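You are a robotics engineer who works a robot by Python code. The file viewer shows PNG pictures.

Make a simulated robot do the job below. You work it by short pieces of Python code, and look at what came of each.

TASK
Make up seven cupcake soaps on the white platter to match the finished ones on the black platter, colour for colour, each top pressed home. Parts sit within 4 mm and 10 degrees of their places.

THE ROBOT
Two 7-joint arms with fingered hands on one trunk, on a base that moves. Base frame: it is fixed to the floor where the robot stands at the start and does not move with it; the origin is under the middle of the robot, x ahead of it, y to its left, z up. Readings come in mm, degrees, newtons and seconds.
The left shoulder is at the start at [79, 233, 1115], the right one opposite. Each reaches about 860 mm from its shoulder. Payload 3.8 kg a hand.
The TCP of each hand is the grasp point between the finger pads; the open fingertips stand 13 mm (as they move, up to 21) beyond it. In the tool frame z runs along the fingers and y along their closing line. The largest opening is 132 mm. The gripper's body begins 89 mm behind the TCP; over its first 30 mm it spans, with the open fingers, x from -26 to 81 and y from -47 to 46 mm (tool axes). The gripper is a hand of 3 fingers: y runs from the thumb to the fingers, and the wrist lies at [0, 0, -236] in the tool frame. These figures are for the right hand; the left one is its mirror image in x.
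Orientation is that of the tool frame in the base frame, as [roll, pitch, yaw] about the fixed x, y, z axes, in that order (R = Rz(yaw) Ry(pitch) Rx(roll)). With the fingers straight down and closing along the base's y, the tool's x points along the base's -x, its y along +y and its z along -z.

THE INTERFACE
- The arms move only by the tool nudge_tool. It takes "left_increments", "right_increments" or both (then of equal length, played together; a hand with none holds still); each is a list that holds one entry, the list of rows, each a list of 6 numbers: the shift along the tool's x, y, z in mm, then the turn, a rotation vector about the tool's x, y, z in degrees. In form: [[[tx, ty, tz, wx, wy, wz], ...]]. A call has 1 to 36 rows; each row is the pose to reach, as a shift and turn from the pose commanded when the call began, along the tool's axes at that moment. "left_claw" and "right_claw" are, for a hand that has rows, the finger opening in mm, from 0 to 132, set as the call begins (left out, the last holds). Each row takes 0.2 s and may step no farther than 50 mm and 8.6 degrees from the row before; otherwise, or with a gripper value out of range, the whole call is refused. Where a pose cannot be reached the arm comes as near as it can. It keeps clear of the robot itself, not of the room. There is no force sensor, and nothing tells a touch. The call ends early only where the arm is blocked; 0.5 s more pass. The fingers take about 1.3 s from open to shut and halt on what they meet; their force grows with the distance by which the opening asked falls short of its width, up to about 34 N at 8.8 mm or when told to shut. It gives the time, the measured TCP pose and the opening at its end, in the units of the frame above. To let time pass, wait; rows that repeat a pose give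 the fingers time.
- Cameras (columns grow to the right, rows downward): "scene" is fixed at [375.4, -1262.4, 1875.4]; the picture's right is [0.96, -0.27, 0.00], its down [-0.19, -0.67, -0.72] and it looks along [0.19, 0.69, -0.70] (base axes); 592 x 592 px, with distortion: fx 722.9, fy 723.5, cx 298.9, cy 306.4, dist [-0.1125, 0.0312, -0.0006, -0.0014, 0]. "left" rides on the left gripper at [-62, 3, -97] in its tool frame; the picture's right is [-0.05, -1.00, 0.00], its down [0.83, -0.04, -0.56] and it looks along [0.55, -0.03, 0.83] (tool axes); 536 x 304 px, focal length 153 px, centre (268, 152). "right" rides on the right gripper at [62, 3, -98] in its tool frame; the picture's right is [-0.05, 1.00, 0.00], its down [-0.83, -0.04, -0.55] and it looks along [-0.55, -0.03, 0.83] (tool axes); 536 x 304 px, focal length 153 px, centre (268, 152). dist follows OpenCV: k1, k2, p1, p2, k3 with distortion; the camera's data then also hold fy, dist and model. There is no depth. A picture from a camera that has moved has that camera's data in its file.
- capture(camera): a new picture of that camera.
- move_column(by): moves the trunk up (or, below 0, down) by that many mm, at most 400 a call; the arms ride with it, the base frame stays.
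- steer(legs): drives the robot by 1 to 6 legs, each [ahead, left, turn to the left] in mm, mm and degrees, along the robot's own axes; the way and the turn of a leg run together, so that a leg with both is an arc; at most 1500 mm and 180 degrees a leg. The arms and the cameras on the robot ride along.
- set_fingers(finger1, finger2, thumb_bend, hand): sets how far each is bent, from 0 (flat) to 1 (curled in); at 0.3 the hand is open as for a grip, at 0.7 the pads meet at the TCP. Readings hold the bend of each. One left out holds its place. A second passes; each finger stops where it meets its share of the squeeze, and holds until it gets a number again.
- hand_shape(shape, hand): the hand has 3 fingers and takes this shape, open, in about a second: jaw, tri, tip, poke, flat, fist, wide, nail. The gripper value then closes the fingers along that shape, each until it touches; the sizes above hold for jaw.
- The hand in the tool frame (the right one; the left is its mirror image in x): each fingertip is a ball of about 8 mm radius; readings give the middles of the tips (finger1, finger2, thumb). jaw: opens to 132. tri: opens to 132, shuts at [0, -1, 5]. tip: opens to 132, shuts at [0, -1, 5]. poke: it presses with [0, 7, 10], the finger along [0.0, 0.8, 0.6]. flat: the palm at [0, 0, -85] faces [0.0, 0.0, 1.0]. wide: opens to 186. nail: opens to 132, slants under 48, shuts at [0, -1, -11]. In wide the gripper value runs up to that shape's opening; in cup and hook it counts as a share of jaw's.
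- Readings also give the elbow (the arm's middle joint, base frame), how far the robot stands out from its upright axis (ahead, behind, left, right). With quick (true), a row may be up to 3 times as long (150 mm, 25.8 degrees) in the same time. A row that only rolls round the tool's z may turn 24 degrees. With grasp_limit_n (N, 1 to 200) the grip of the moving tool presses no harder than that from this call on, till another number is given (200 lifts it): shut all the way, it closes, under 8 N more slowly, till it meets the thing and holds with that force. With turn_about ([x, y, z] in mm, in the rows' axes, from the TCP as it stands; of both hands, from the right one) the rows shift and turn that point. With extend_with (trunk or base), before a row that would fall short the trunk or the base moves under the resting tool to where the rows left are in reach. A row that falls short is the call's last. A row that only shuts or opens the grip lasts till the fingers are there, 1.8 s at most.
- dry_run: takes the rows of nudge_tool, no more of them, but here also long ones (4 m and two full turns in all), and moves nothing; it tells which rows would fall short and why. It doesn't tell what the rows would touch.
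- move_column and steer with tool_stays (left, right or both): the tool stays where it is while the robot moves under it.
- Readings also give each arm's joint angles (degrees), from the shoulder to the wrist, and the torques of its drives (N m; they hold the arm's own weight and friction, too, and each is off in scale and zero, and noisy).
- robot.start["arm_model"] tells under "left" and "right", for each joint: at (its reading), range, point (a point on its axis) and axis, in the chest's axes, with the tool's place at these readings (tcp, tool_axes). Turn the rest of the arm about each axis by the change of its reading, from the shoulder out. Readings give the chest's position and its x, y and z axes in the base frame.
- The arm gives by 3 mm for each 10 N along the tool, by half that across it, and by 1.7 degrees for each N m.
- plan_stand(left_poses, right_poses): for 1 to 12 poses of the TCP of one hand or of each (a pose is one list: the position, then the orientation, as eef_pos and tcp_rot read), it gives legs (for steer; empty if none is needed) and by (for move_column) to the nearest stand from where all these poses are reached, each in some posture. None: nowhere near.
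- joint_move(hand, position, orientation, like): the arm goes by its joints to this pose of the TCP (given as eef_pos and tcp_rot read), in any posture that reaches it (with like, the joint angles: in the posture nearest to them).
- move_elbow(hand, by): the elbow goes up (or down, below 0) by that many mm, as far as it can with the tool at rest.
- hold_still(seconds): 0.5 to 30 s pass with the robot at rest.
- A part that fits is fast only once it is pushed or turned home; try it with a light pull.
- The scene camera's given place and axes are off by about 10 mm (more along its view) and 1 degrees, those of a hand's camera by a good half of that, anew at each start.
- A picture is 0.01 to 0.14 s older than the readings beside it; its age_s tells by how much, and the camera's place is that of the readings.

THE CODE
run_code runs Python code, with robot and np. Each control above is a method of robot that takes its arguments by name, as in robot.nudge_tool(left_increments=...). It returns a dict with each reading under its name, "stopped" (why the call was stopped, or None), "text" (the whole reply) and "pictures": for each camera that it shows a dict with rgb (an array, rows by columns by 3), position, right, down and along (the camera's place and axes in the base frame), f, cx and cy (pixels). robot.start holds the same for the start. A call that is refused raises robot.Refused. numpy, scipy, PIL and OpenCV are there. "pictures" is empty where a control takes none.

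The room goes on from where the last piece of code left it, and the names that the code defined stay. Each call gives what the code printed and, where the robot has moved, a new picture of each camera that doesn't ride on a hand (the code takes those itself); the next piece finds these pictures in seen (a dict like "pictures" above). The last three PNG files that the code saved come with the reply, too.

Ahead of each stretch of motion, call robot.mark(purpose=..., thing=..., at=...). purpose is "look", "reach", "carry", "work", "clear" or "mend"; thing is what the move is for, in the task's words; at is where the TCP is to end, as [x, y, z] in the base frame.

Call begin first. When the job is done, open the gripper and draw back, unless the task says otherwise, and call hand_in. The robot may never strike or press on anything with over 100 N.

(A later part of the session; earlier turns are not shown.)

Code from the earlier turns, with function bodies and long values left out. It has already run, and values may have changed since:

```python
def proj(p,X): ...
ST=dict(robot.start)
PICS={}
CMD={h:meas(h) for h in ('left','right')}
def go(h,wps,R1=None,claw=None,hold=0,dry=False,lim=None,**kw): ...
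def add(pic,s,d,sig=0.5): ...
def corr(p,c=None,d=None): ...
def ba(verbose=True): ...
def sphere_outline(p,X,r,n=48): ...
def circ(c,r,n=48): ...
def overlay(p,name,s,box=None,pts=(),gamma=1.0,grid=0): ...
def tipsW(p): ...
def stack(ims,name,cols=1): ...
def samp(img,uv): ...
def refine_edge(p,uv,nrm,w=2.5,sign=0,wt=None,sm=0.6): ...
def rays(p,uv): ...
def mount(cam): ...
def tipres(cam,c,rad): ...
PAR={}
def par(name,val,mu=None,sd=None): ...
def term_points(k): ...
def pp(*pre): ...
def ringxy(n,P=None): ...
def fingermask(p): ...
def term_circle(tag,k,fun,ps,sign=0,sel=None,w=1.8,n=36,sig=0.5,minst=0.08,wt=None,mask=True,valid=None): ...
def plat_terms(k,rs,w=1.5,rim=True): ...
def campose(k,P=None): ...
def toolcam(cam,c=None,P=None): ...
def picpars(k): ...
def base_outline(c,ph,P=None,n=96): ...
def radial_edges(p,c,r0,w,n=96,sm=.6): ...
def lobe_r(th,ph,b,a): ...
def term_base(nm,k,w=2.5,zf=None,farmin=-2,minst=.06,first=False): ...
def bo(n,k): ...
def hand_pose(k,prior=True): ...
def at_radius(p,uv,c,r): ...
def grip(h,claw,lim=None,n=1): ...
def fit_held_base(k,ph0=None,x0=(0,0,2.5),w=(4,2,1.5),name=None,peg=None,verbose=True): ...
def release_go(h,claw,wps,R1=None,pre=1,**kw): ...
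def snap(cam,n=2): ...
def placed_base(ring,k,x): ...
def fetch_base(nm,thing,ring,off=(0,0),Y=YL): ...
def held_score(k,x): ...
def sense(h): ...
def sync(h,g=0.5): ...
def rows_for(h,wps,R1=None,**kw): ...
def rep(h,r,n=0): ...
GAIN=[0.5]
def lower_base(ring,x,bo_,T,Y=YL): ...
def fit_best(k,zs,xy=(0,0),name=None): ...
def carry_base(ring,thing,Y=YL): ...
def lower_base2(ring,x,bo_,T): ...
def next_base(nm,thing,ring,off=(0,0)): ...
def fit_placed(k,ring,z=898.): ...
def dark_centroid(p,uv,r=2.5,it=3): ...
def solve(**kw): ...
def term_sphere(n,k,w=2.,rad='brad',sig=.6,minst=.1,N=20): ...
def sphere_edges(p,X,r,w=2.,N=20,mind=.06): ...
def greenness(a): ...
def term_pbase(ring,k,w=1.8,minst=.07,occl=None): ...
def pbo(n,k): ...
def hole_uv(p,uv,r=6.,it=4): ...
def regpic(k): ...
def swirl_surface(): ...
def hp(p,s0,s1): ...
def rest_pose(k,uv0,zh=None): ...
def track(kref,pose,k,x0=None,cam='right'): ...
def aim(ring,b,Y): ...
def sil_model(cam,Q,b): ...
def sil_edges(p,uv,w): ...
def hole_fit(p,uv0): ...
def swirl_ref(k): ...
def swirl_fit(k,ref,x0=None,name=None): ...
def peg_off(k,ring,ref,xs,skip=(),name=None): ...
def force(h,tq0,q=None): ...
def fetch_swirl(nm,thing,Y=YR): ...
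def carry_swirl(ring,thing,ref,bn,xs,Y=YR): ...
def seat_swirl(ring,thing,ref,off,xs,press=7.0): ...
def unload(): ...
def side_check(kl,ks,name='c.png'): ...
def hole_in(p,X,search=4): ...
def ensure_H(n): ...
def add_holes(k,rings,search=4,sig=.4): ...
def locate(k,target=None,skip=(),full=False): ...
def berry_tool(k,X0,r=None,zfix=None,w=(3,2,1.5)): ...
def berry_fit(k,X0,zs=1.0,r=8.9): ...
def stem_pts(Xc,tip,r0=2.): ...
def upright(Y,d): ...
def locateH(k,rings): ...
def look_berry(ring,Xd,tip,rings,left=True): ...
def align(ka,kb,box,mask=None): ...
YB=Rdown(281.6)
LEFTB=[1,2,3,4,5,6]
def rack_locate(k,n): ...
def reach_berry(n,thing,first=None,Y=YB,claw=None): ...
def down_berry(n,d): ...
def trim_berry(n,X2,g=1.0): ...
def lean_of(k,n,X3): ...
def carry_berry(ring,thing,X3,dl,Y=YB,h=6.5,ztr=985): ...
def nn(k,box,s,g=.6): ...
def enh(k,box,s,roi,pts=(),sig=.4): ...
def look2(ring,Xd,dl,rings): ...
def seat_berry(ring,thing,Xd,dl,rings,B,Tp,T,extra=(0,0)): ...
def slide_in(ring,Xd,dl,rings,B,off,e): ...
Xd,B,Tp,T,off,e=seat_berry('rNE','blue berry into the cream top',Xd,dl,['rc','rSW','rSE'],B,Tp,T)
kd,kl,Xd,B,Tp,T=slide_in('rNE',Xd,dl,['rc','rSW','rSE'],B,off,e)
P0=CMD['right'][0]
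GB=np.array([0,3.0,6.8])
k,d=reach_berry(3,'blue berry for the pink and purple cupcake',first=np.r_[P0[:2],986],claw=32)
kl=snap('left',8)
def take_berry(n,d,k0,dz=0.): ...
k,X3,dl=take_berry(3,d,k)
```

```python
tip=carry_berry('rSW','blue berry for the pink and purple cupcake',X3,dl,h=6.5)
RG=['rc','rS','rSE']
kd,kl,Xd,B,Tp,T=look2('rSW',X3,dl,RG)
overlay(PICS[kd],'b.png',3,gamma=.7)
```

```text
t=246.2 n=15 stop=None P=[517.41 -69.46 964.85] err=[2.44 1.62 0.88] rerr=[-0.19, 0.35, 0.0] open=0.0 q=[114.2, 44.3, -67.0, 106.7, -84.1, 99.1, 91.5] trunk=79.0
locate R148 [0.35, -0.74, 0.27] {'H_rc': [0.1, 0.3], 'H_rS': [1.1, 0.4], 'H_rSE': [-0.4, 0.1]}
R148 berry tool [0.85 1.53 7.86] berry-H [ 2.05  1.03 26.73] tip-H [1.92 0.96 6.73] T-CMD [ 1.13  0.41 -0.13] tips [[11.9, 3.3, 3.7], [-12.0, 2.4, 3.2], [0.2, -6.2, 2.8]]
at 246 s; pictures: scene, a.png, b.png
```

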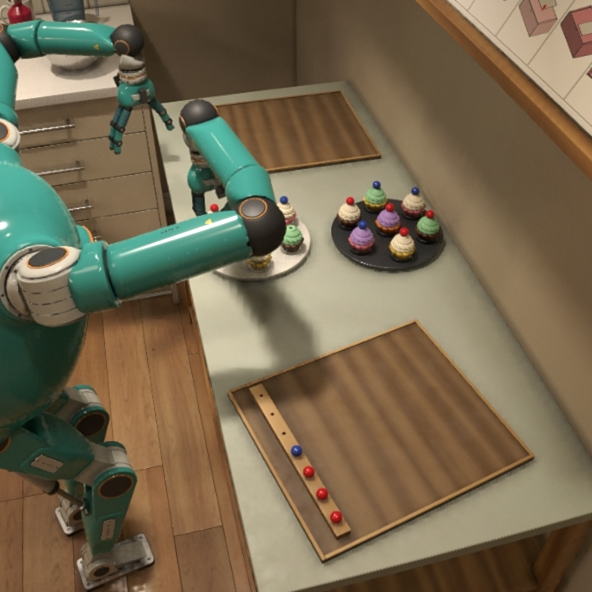

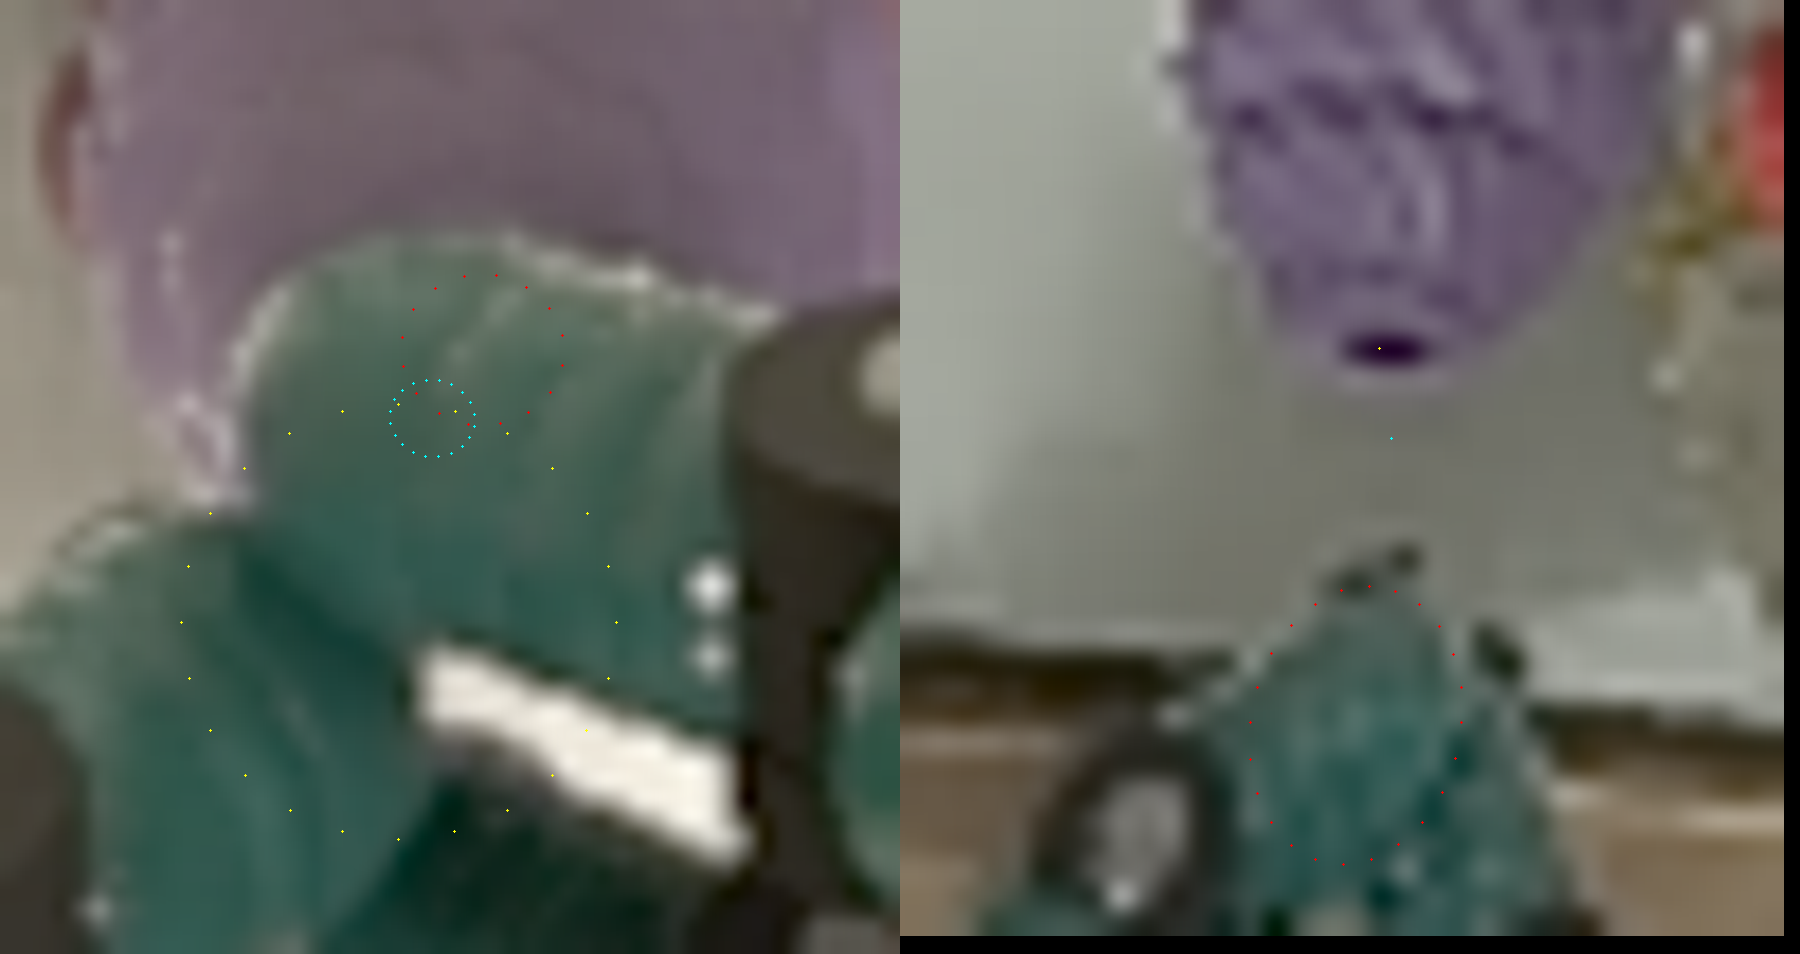

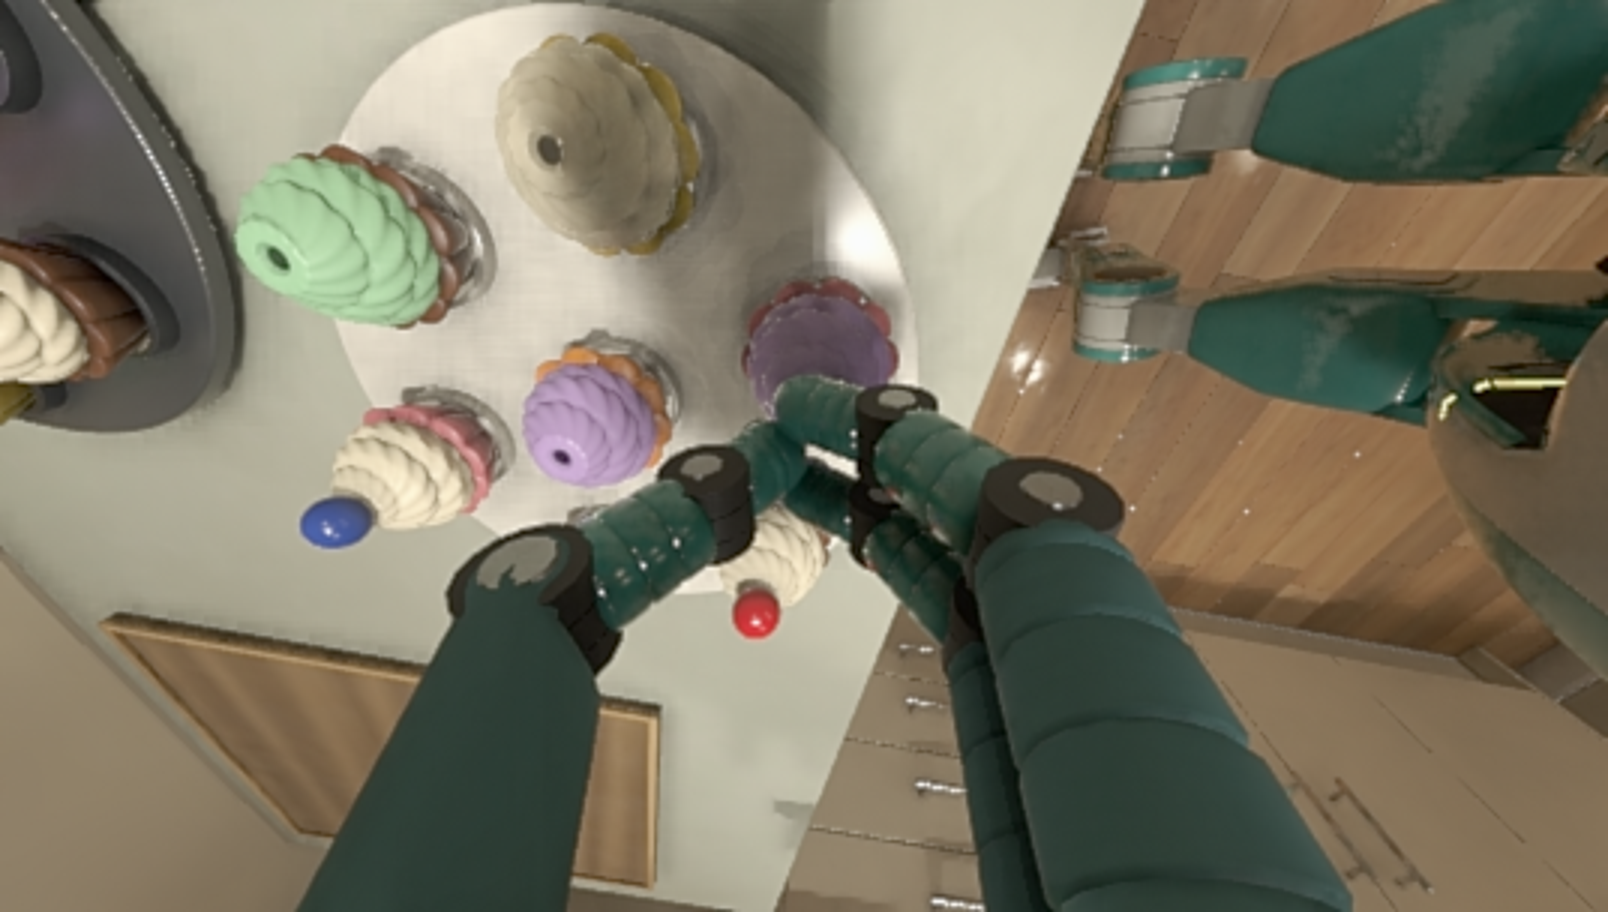

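```python
ks=snap('scene',8); S_=campose(ks)
print(align('S113',ks,(300,460,350,530)),align('S113',ks,(245,380,275,405)),align('S113',ks,(288,443,304,458)),align('S113',ks,(330,180,440,265)))
stack([overlay(PICS[q],None,6,(235,370,365,545),gamma=.8) for q in ('S113',ks)],'a.png',2)
```

```text
[ 0. -0.] [0. 0.] [0.21 0.02] [ 0. -0.]
at 246 s; pictures: a.png
```

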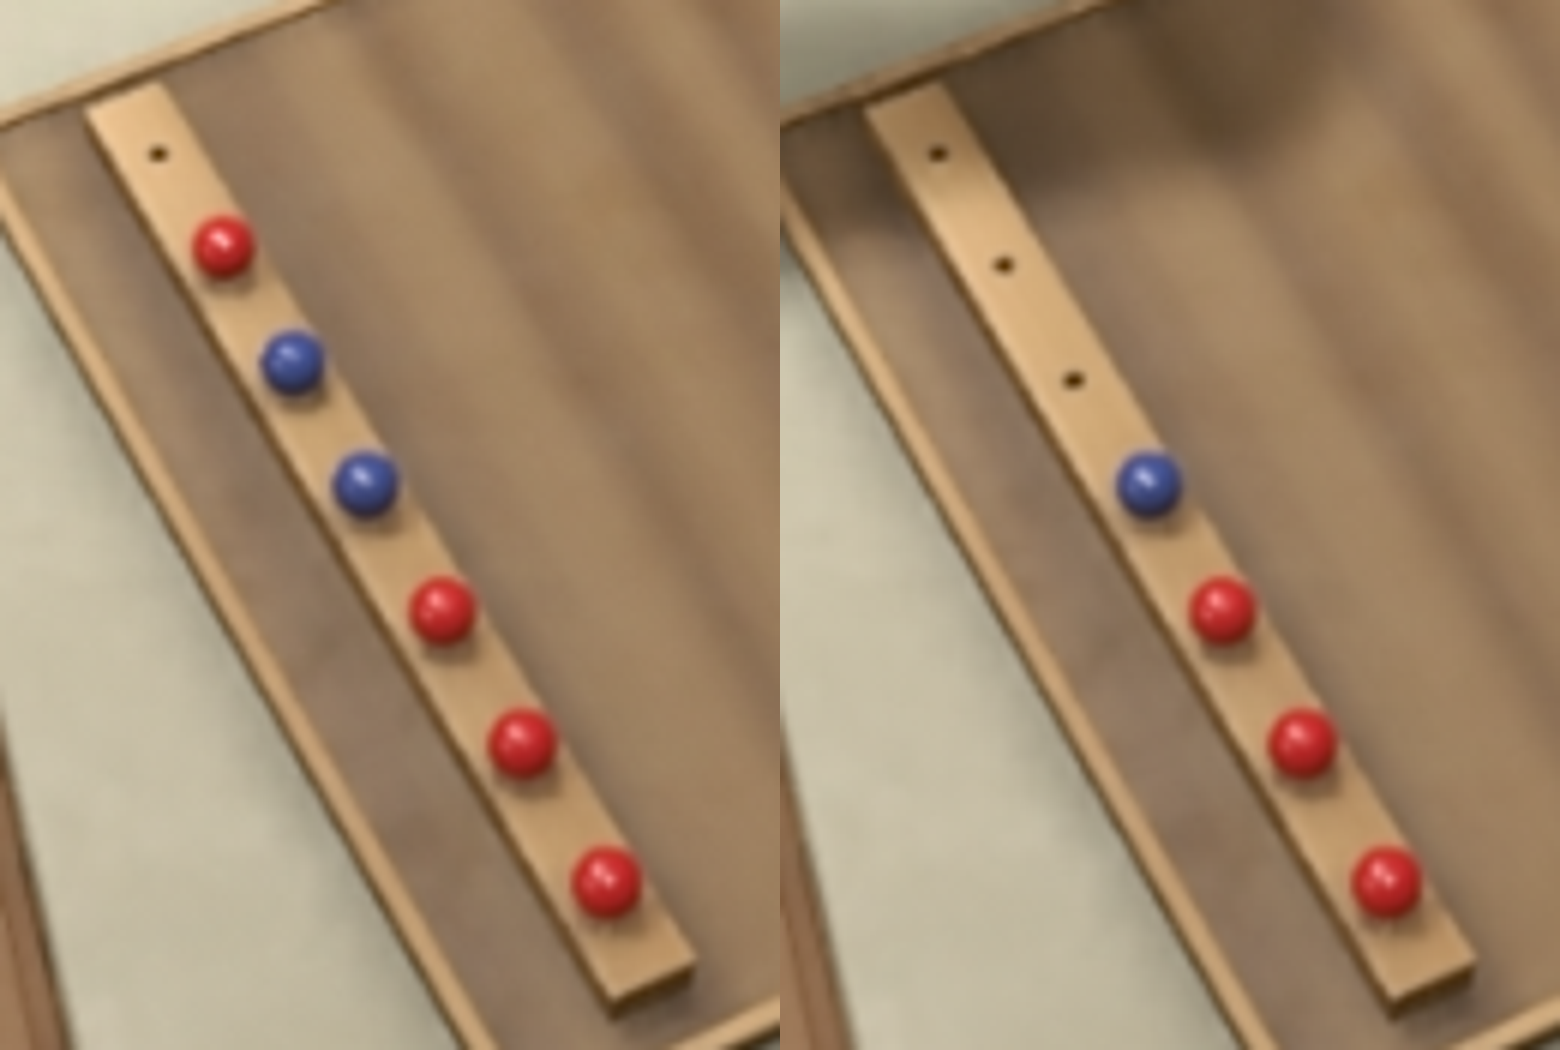

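```python
LEFTB.insert(0,3); PAR['pt_b3']=PAR['pt_b3']+[.35,-.1,0]; GB=np.array([0,2.8,6.0])
b=PAR['pt_b3']; c=b-YB@GB; P0=CMD['right'][0]; GAIN[0]=.4
robot.mark(purpose='mend',thing='blue berry that stayed in the rack',at=list(c))
go('right',[np.r_[P0[:2]+(c[:2]-P0[:2])*.08,978],np.r_[c[:2]+(P0[:2]-c[:2])*.12,968],np.r_[c[:2],921]],YB,blend=30,claw=32)
k=snap('right',3); rack_locate(k,3); T,R=hand_pose(k,False); d=b-R@GB-T; print(d)
def take_berry(n,d,k0,dz=0.):
    e=hand_pose(k0,False)[0]-CMD['right'][0]; print('e',e)
    k,X2=down_berry(n,d+np.r_[.4*e[:2],dz])
    if abs(X2[0])>1.3 or abs(X2[1]-GB[1])>1.5 or not 5.1<X2[2]<7.0: k,X2=trim_berry(n,X2,.85)
    assert abs(X2[0])<1.4 and abs(X2[1]-GB[1])<1.7 and 4.8<X2[2]<7.1
    grip('right',0,7)
    k=snap('right',3); X3,r,e,p=berry_fit(k,X2,zs=.3); print('gripped',X3,r)
    overlay(p,'a.png',8,(210,90,330,190),[proj(p,sphere_outline(p,X3,8.9,24)),e,proj(p,PICS[k]['tips'])],gamma=.7)
    dl=lean_of(k,n,X3); dl=np.r_[dl[:2]*.7,1.]; dl/=np.linalg.norm(dl); print('lean',dl); return k,X3,dl
k,X3,dl=take_berry(3,d,k,dz=-.3)
```

```text
t=249.5 n=14 stop=None P=[ 541.71 -601.84  920.1 ] err=[ 0.12 -1.01 -0.9 ] rerr=[0.24, -0.47, 0.13] open=32.6 q=[86.9, 128.1, -80.0, 110.6, -69.8, 72.2, 5.2] trunk=79.0
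locate R151 [0.39, 0.24, -0.32, 0.01, -0.02, -0.0]
[  0.26   1.01 -23.16]
e [-0.35 -0.63 -0.13]
t=250.6 n=3 stop=None P=[ 539.66 -600.21  895.53] err=[-2.1   0.26 -1.66] rerr=[-0.02, 0.06, -0.05] open=32.6 q=[85.0, 127.0, -82.4, 111.6, -71.1, 67.7, 6.0] trunk=79.0
locate R152 [-0.35, 0.08, -1.13, 0.01, 0.01, 0.0]
berry in tool [0.44 1.42 5.18] [0.4  1.42 5.18] 8.86 T [ 540.11 -600.7   896.52]
t=252.5 n=0 stop=None P=[ 539.18 -600.4   895.96] err=[-2.58  0.08 -1.23] rerr=[-0.02, 0.03, 0.0] open=12.9 q=[85.0, 127.1, -82.3, 111.6, -71.1, 67.8, 6.0] trunk=79.0
[[11.9, 15.0, 5.1], [-13.1, 15.2, 5.1], [0.4, -12.1, 3.2]] [0.66, 0.66, 0.67]
gripped [-0.03  3.86  5.16] 8.999433162635658
locate R153 [-0.23, -0.41, -0.21, -0.01, 0.01, 0.0]
berry shifted (tool axes) [-0.46  3.09  0.61]
lean [ 0.02 -0.15  0.99]
at 252 s; pictures: scene, a.png
```

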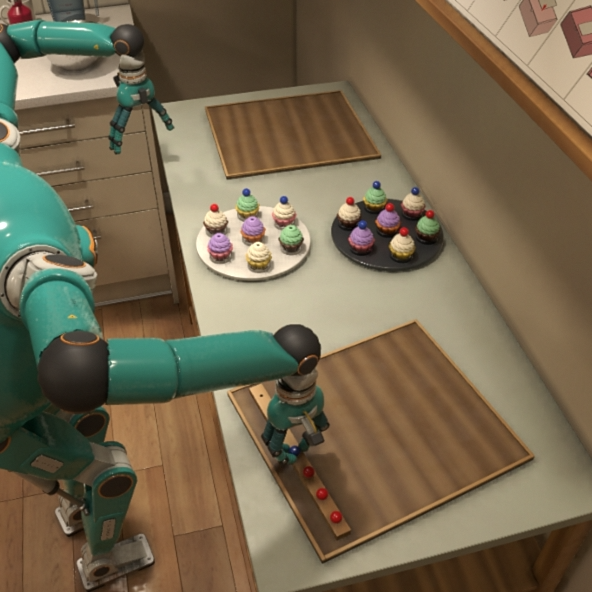

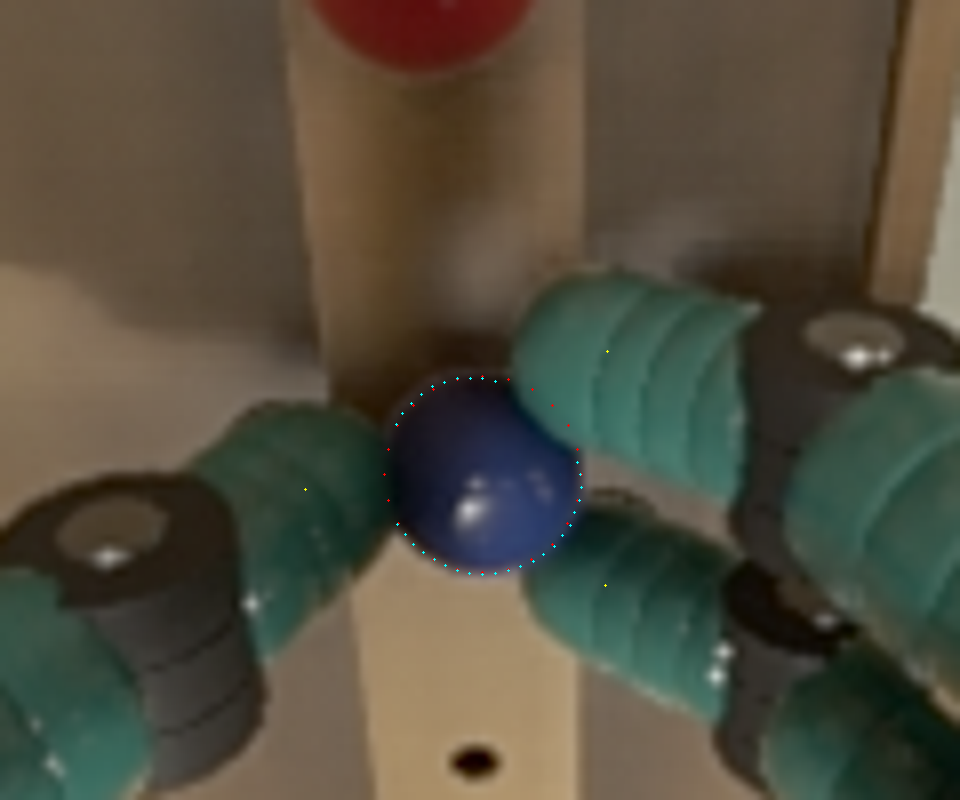

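```python
def carry_berry(ring,thing,X3,dl,Y=YB,h=6.5,ztr=985):
    H=PAR['pt_H_'+ring]; Y2=upright(Y,dl) if np.hypot(dl[0],dl[1])>np.sin(np.radians(4)) else Y
    robot.mark(purpose='carry',thing=thing,at=list(H+[0,0,9.6]-Y2@X3))
    GAIN[0]=0; P0,R0=CMD['right']; w=-R0@np.r_[dl[:2]*.6,1.]
    go('right',[P0+w*22],nmin=3,ease=False)
    assert ST['right_opening']>6, 'berry did not come'
    k=snap('right',8); X3,r,e,p=berry_fit(k,X3,zs=.3); print('lifted',X3,r)
    overlay(p,'c.png',18,(245,112,295,165),[proj(p,stem_pts(X3,X3+20*dl))],gamma=.55)
    tip=X3+20*dl; c=H+[0,0,h]-Y2@tip; P0=CMD['right'][0]; GAIN[0]=.4
    wps=[np.r_[P0[:2],950],np.r_[P0[:2]+(c[:2]-P0[:2])*.2,ztr],np.r_[c[:2]+(P0[:2]-c[:2])*.04,ztr],c]
    go('right',wps,Y2,blend=24,turn=(.05,1)); return X3
dl=np.array([.02,-.14,1]); dl/=np.linalg.norm(dl)
X3=carry_berry('rSW','blue berry for the pink and purple cupcake',X3,dl,h=6.5)
kd,kl,Xd,B,Tp,T=look2('rSW',X3,dl,RG)
```

```text
t=253.5 n=3 stop=None P=[ 539.22 -601.1   917.22] err=[-0.54 -0.42 -1.95] rerr=[0.01, -0.14, -0.04] open=11.9 q=[85.7, 128.5, -79.5, 111.5, -69.7, 71.2, 5.5] trunk=79.0
lifted [0.35 3.07 5.14] 9.106074422323875
t=256.9 n=15 stop=None P=[518.56 -71.37 958.36] err=[ 0.66  0.07 -2.38] rerr=[-0.24, -0.05, 0.05] open=11.2 q=[112.9, 45.5, -66.1, 98.9, -74.7, 98.1, 83.7] trunk=79.0
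locate R155 [0.18, -0.74, -0.81] {'H_rc': [0.3, -0.2], 'H_rSE': [-0.0, -0.0]}
R155 berry tool [0.2  3.24 5.15] berry-H [ 0.52 -1.04 24.35] tip-H [ 0.54 -1.14  4.35] T-CMD [ 0.44 -1.14 -1.22] tips [[11.4, 12.9, 6.3], [-11.4, 13.1, 4.0], [-0.3, -12.7, 4.2]]
at 257 s; pictures: scene, c.png, a.png
```

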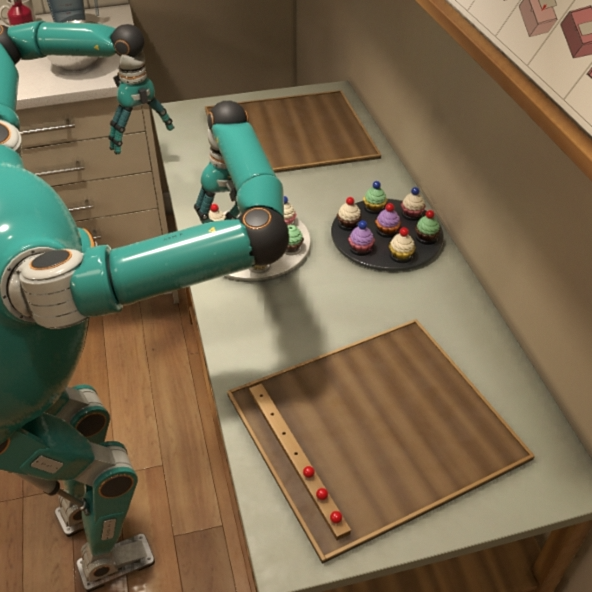

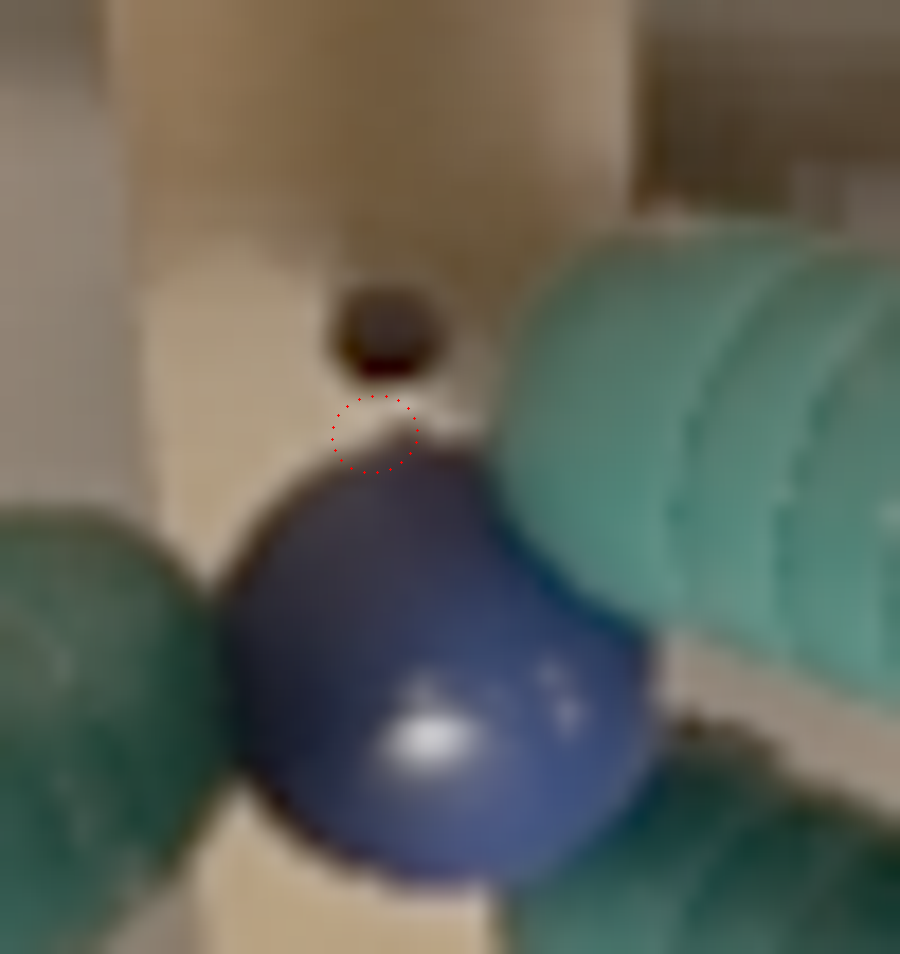

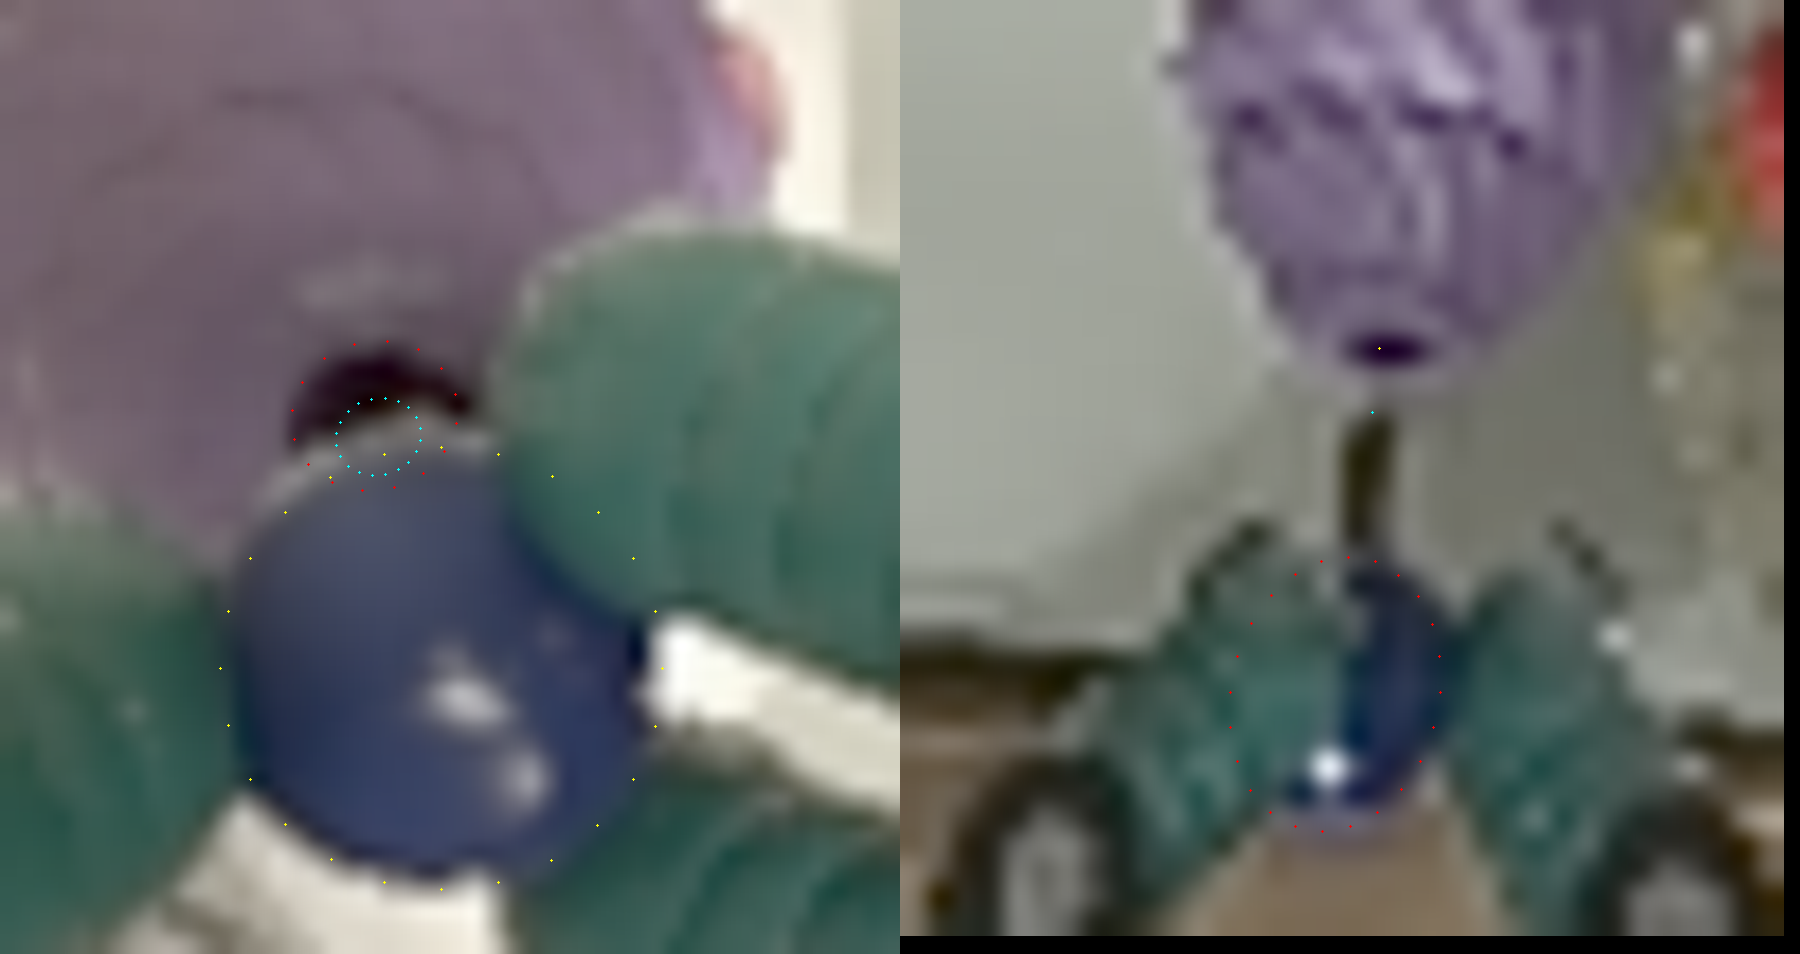

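```python
robot.mark(purpose='work',thing='blue berry into the purple top',at=list(T+(PAR['pt_H_rSW']+[0,0,9.6]-B))); GAIN[0]=0
kd,kl,Xd,B,Tp,T=slide_in('rSW',Xd,dl,RG,B,np.array([-.4,-1.25,3.5]),T-CMD['right'][0])
```

```text
t=258.2 n=4 stop=None P=[518.35 -71.53 943.23] err=[-0.22 -0.89 -1.44] rerr=[0.27, 0.48, -0.0] open=11.2 q=[111.3, 45.4, -66.7, 99.5, -75.8, 96.8, 83.5] trunk=79.0
F [ 0.12 -0.43 -0.04]
locate R157 [0.32, -0.33, -0.62] {}
R157 berry tool [0.04 3.22 5.15] berry-H [ 0.06 -0.53  9.37] tip-H [ -0.09  -0.52 -10.63] T-CMD [-0.38 -1.6  -1.11] tips [[11.4, 12.9, 6.3], [-11.4, 13.1, 4.0], [-0.3, -12.7, 4.2]]
at 258 s; pictures: scene, a.png
```

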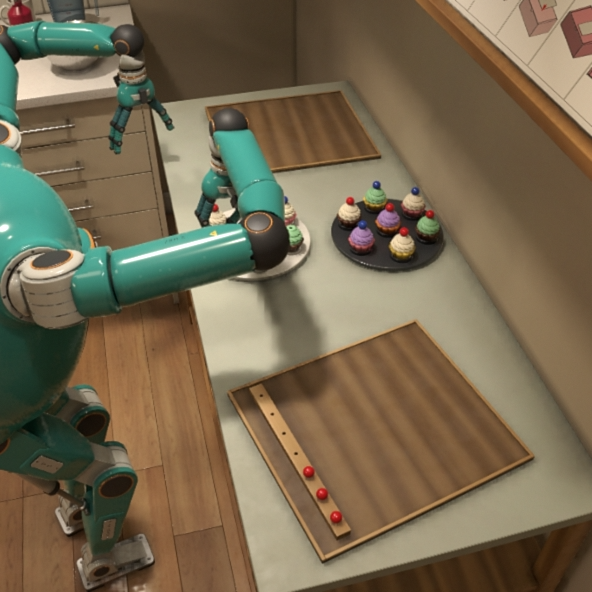

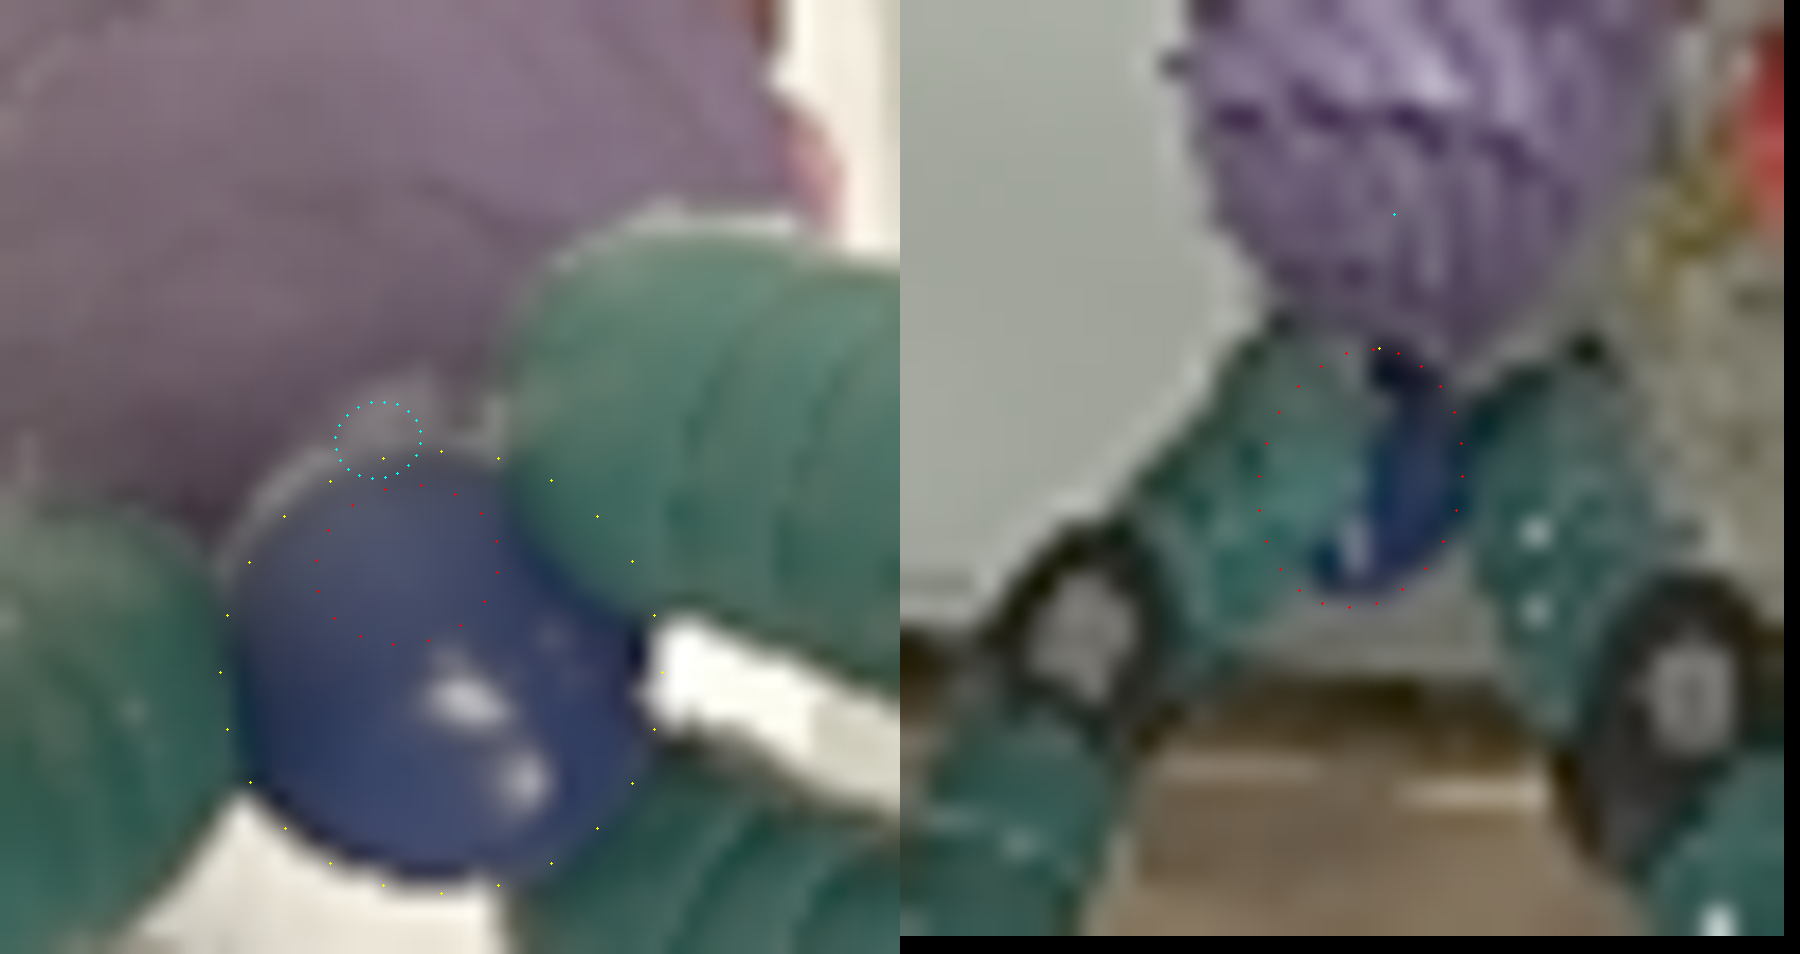

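```python
P0=CMD['right'][0]; GB=np.array([0,3.1,6.4])
k,d=reach_berry(4,'red berry for the orange and purple cupcake',first=np.r_[P0[:2],984],claw=32)
kl=snap('left',8); overlay(PICS[kl],'b.png',8,(200,190,370,304),gamma=.65)
assert np.hypot(d[0],d[1])<5
def take_berry(n,d,k0,dz=0.):
    e=hand_pose(k0,False)[0]-CMD['right'][0]; print('e',e)
    k,X2=down_berry(n,d+np.r_[.4*e[:2],dz])
    if abs(X2[0])>1.3 or abs(X2[1]-GB[1])>1.5 or not 5.1<X2[2]<7.3: k,X2=trim_berry(n,X2,.85)
    assert abs(X2[0])<1.4 and abs(X2[1]-GB[1])<1.7 and 4.8<X2[2]<7.4
    grip('right',0,7)
    k=snap('right',3); X3,r,e,p=berry_fit(k,X2,zs=.3); print('gripped',X3,r)
    overlay(p,'a.png',8,(210,90,330,190),[proj(p,sphere_outline(p,X3,8.9,24)),e,proj(p,PICS[k]['tips'])],gamma=.7)
    dl=lean_of(k,n,X3); dl=np.r_[dl[:2]*.6,1.]; dl/=np.linalg.norm(dl); print('lean',dl); return k,X3,dl
k,X3,dl=take_berry(4,d,k,dz=0)
```

```text
t=263.0 n=18 stop=None P=[ 549.35 -645.73  922.83] err=[-1.13 -1.06  0.83] rerr=[-0.09, -0.0, 0.04] open=31.9 q=[84.5, 127.9, -80.1, 102.1, -67.1, 73.2, -3.7] trunk=79.0
locate R159 [0.46, 0.3, -0.2, 0.01, -0.03, 0.0]
to grasp [  1.66   0.99 -25.58] tilt [-0.03  0.08 -0.05]
e [-1.21 -0.55  0.84]
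t=264.0 n=3 stop=None P=[ 550.33 -644.02  897.34] err=[-0.88  0.31  0.59] rerr=[-0.03, 0.02, -0.02] open=31.9 q=[82.7, 126.5, -82.5, 102.9, -67.9, 68.6, -3.0] trunk=79.0
locate R161 [0.61, 0.32, -0.22, 0.01, -0.03, 0.01]
berry in tool [0.85 2.42 6.52] [0.85 2.31 6.51] 8.95 T [ 549.65 -643.96  897.71]
t=265.3 n=0 stop=None P=[ 550.36 -644.06  897.35] err=[-0.85  0.27  0.59] rerr=[0.01, -0.02, -0.01] open=8.9 q=[82.7, 126.6, -82.5, 102.9, -67.9, 68.6, -3.0] trunk=79.0
[[12.2, 10.8, 5.3], [-12.5, 11.8, 5.3], [-0.2, -14.0, 4.4]] [0.68, 0.68, 0.67]
gripped [-0.21  1.85  6.5 ] 8.897465634047023
locate R162 [0.55, 0.13, 0.09, 0.01, -0.02, -0.01]
berry shifted (tool axes) [-1.02 -0.68  0.35]
lean [0.04 0.03 1.  ]
at 265 s; pictures: scene, b.png, a.png
```

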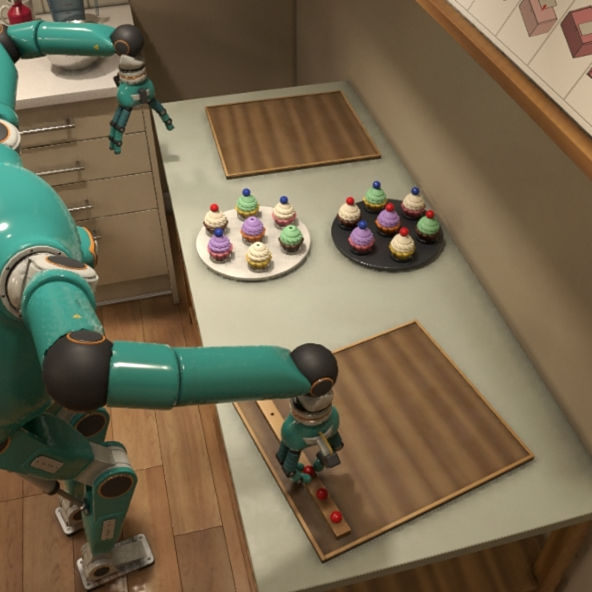

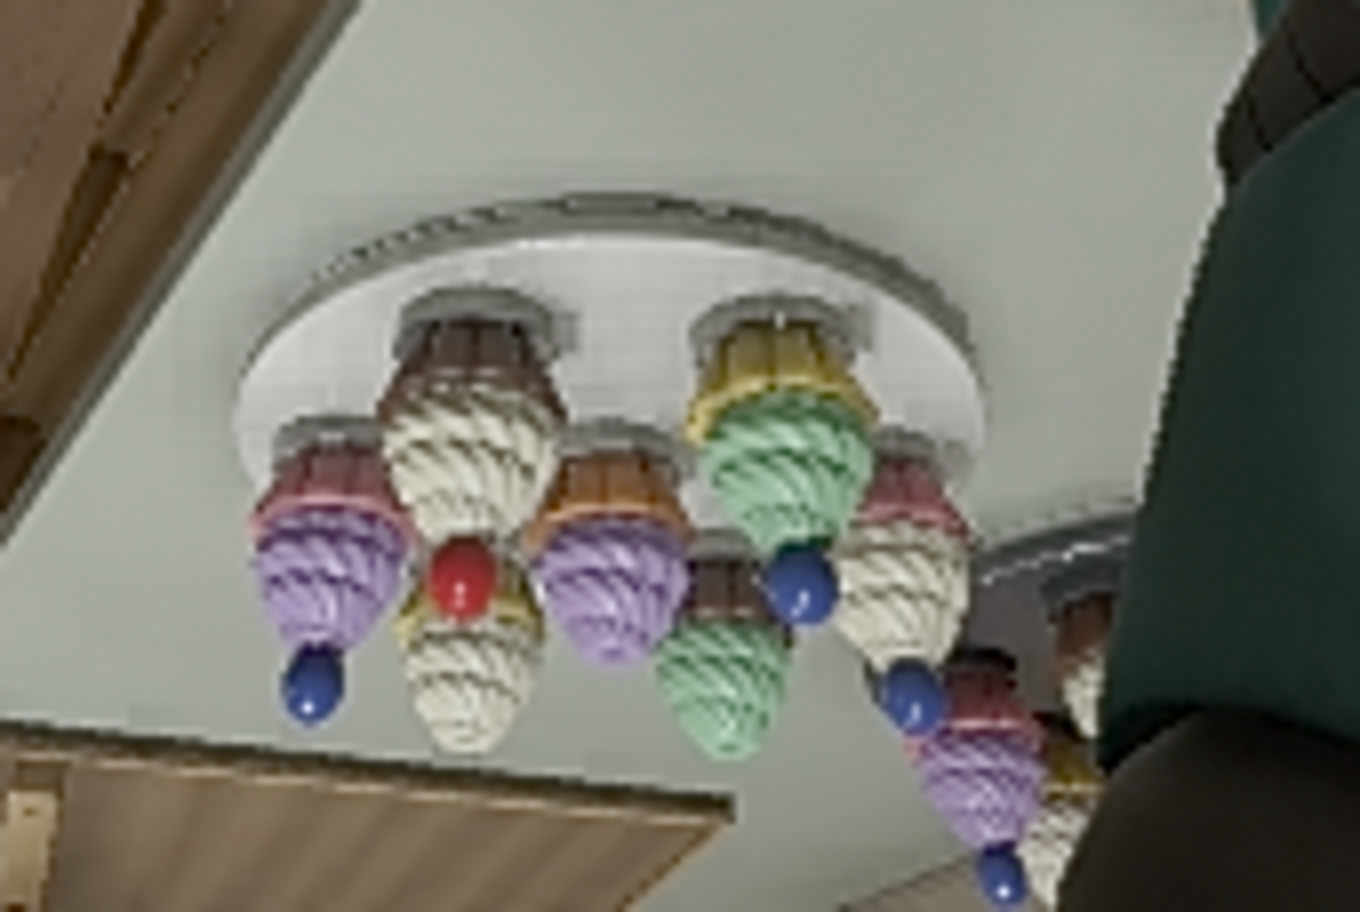

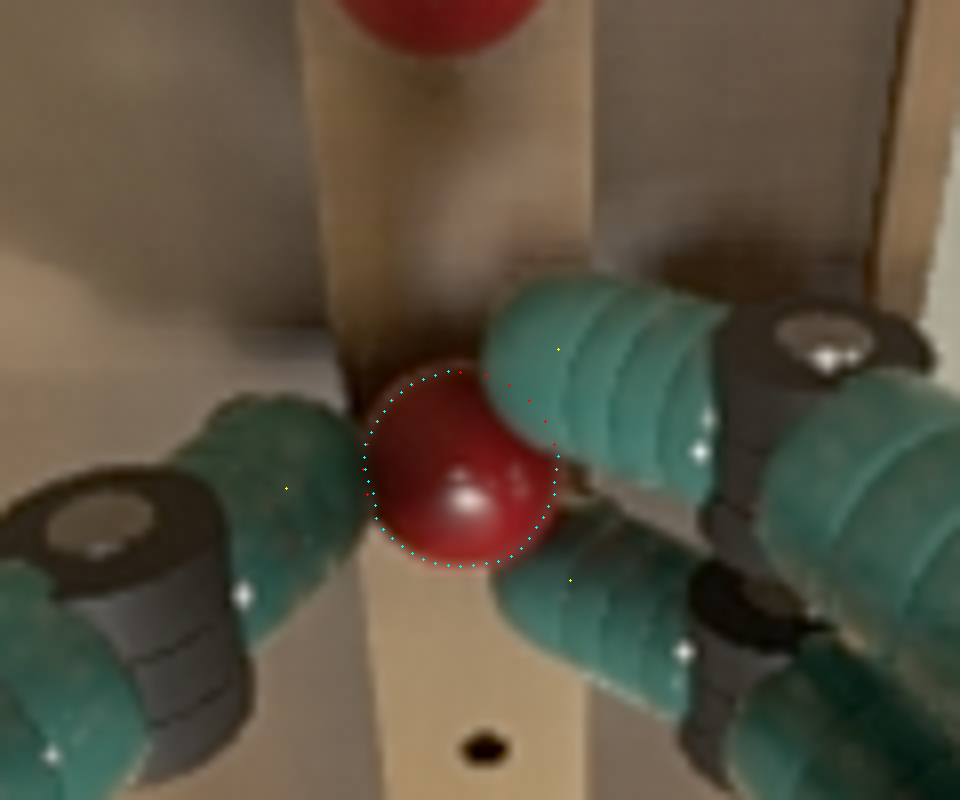

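```python
RG=['rS','rSE']
X3=carry_berry('rc','red berry for the orange and purple cupcake',X3,dl,h=6.5)
kd,kl,Xd,B,Tp,T=look2('rc',X3,dl,RG)
overlay(PICS[kd],'b.png',3,gamma=.7)
```

```text
t=266.3 n=3 stop=None P=[ 550.49 -643.58  917.8 ] err=[-0.98  0.07 -0.95] rerr=[-0.04, -0.11, -0.02] open=8.9 q=[83.2, 127.5, -79.8, 102.4, -67.2, 72.0, -3.1] trunk=79.0
lifted [0.15 2.18 6.48] 9.143221493305553
t=270.1 n=17 stop=None P=[596.8  -33.21 963.68] err=[ 0.54 -0.06  1.23] rerr=[0.0, 0.09, -0.03] open=0.0 q=[113.1, 37.5, -65.6, 81.7, -86.7, 100.0, 72.9] trunk=79.0
locate R164 [-0.26, -0.11, -0.66] {}
R164 berry tool [-1.81 -4.98  6.46] berry-H [ 7.94  3.8  28.26] tip-H [7.56 2.78 8.29] T-CMD [ 0.71 -0.49  1.28] tips [[12.3, 4.4, 4.7], [-11.7, 2.8, 5.1], [0.2, -3.9, 3.1]]
at 271 s; pictures: scene, c.png, a.png, b.png
```

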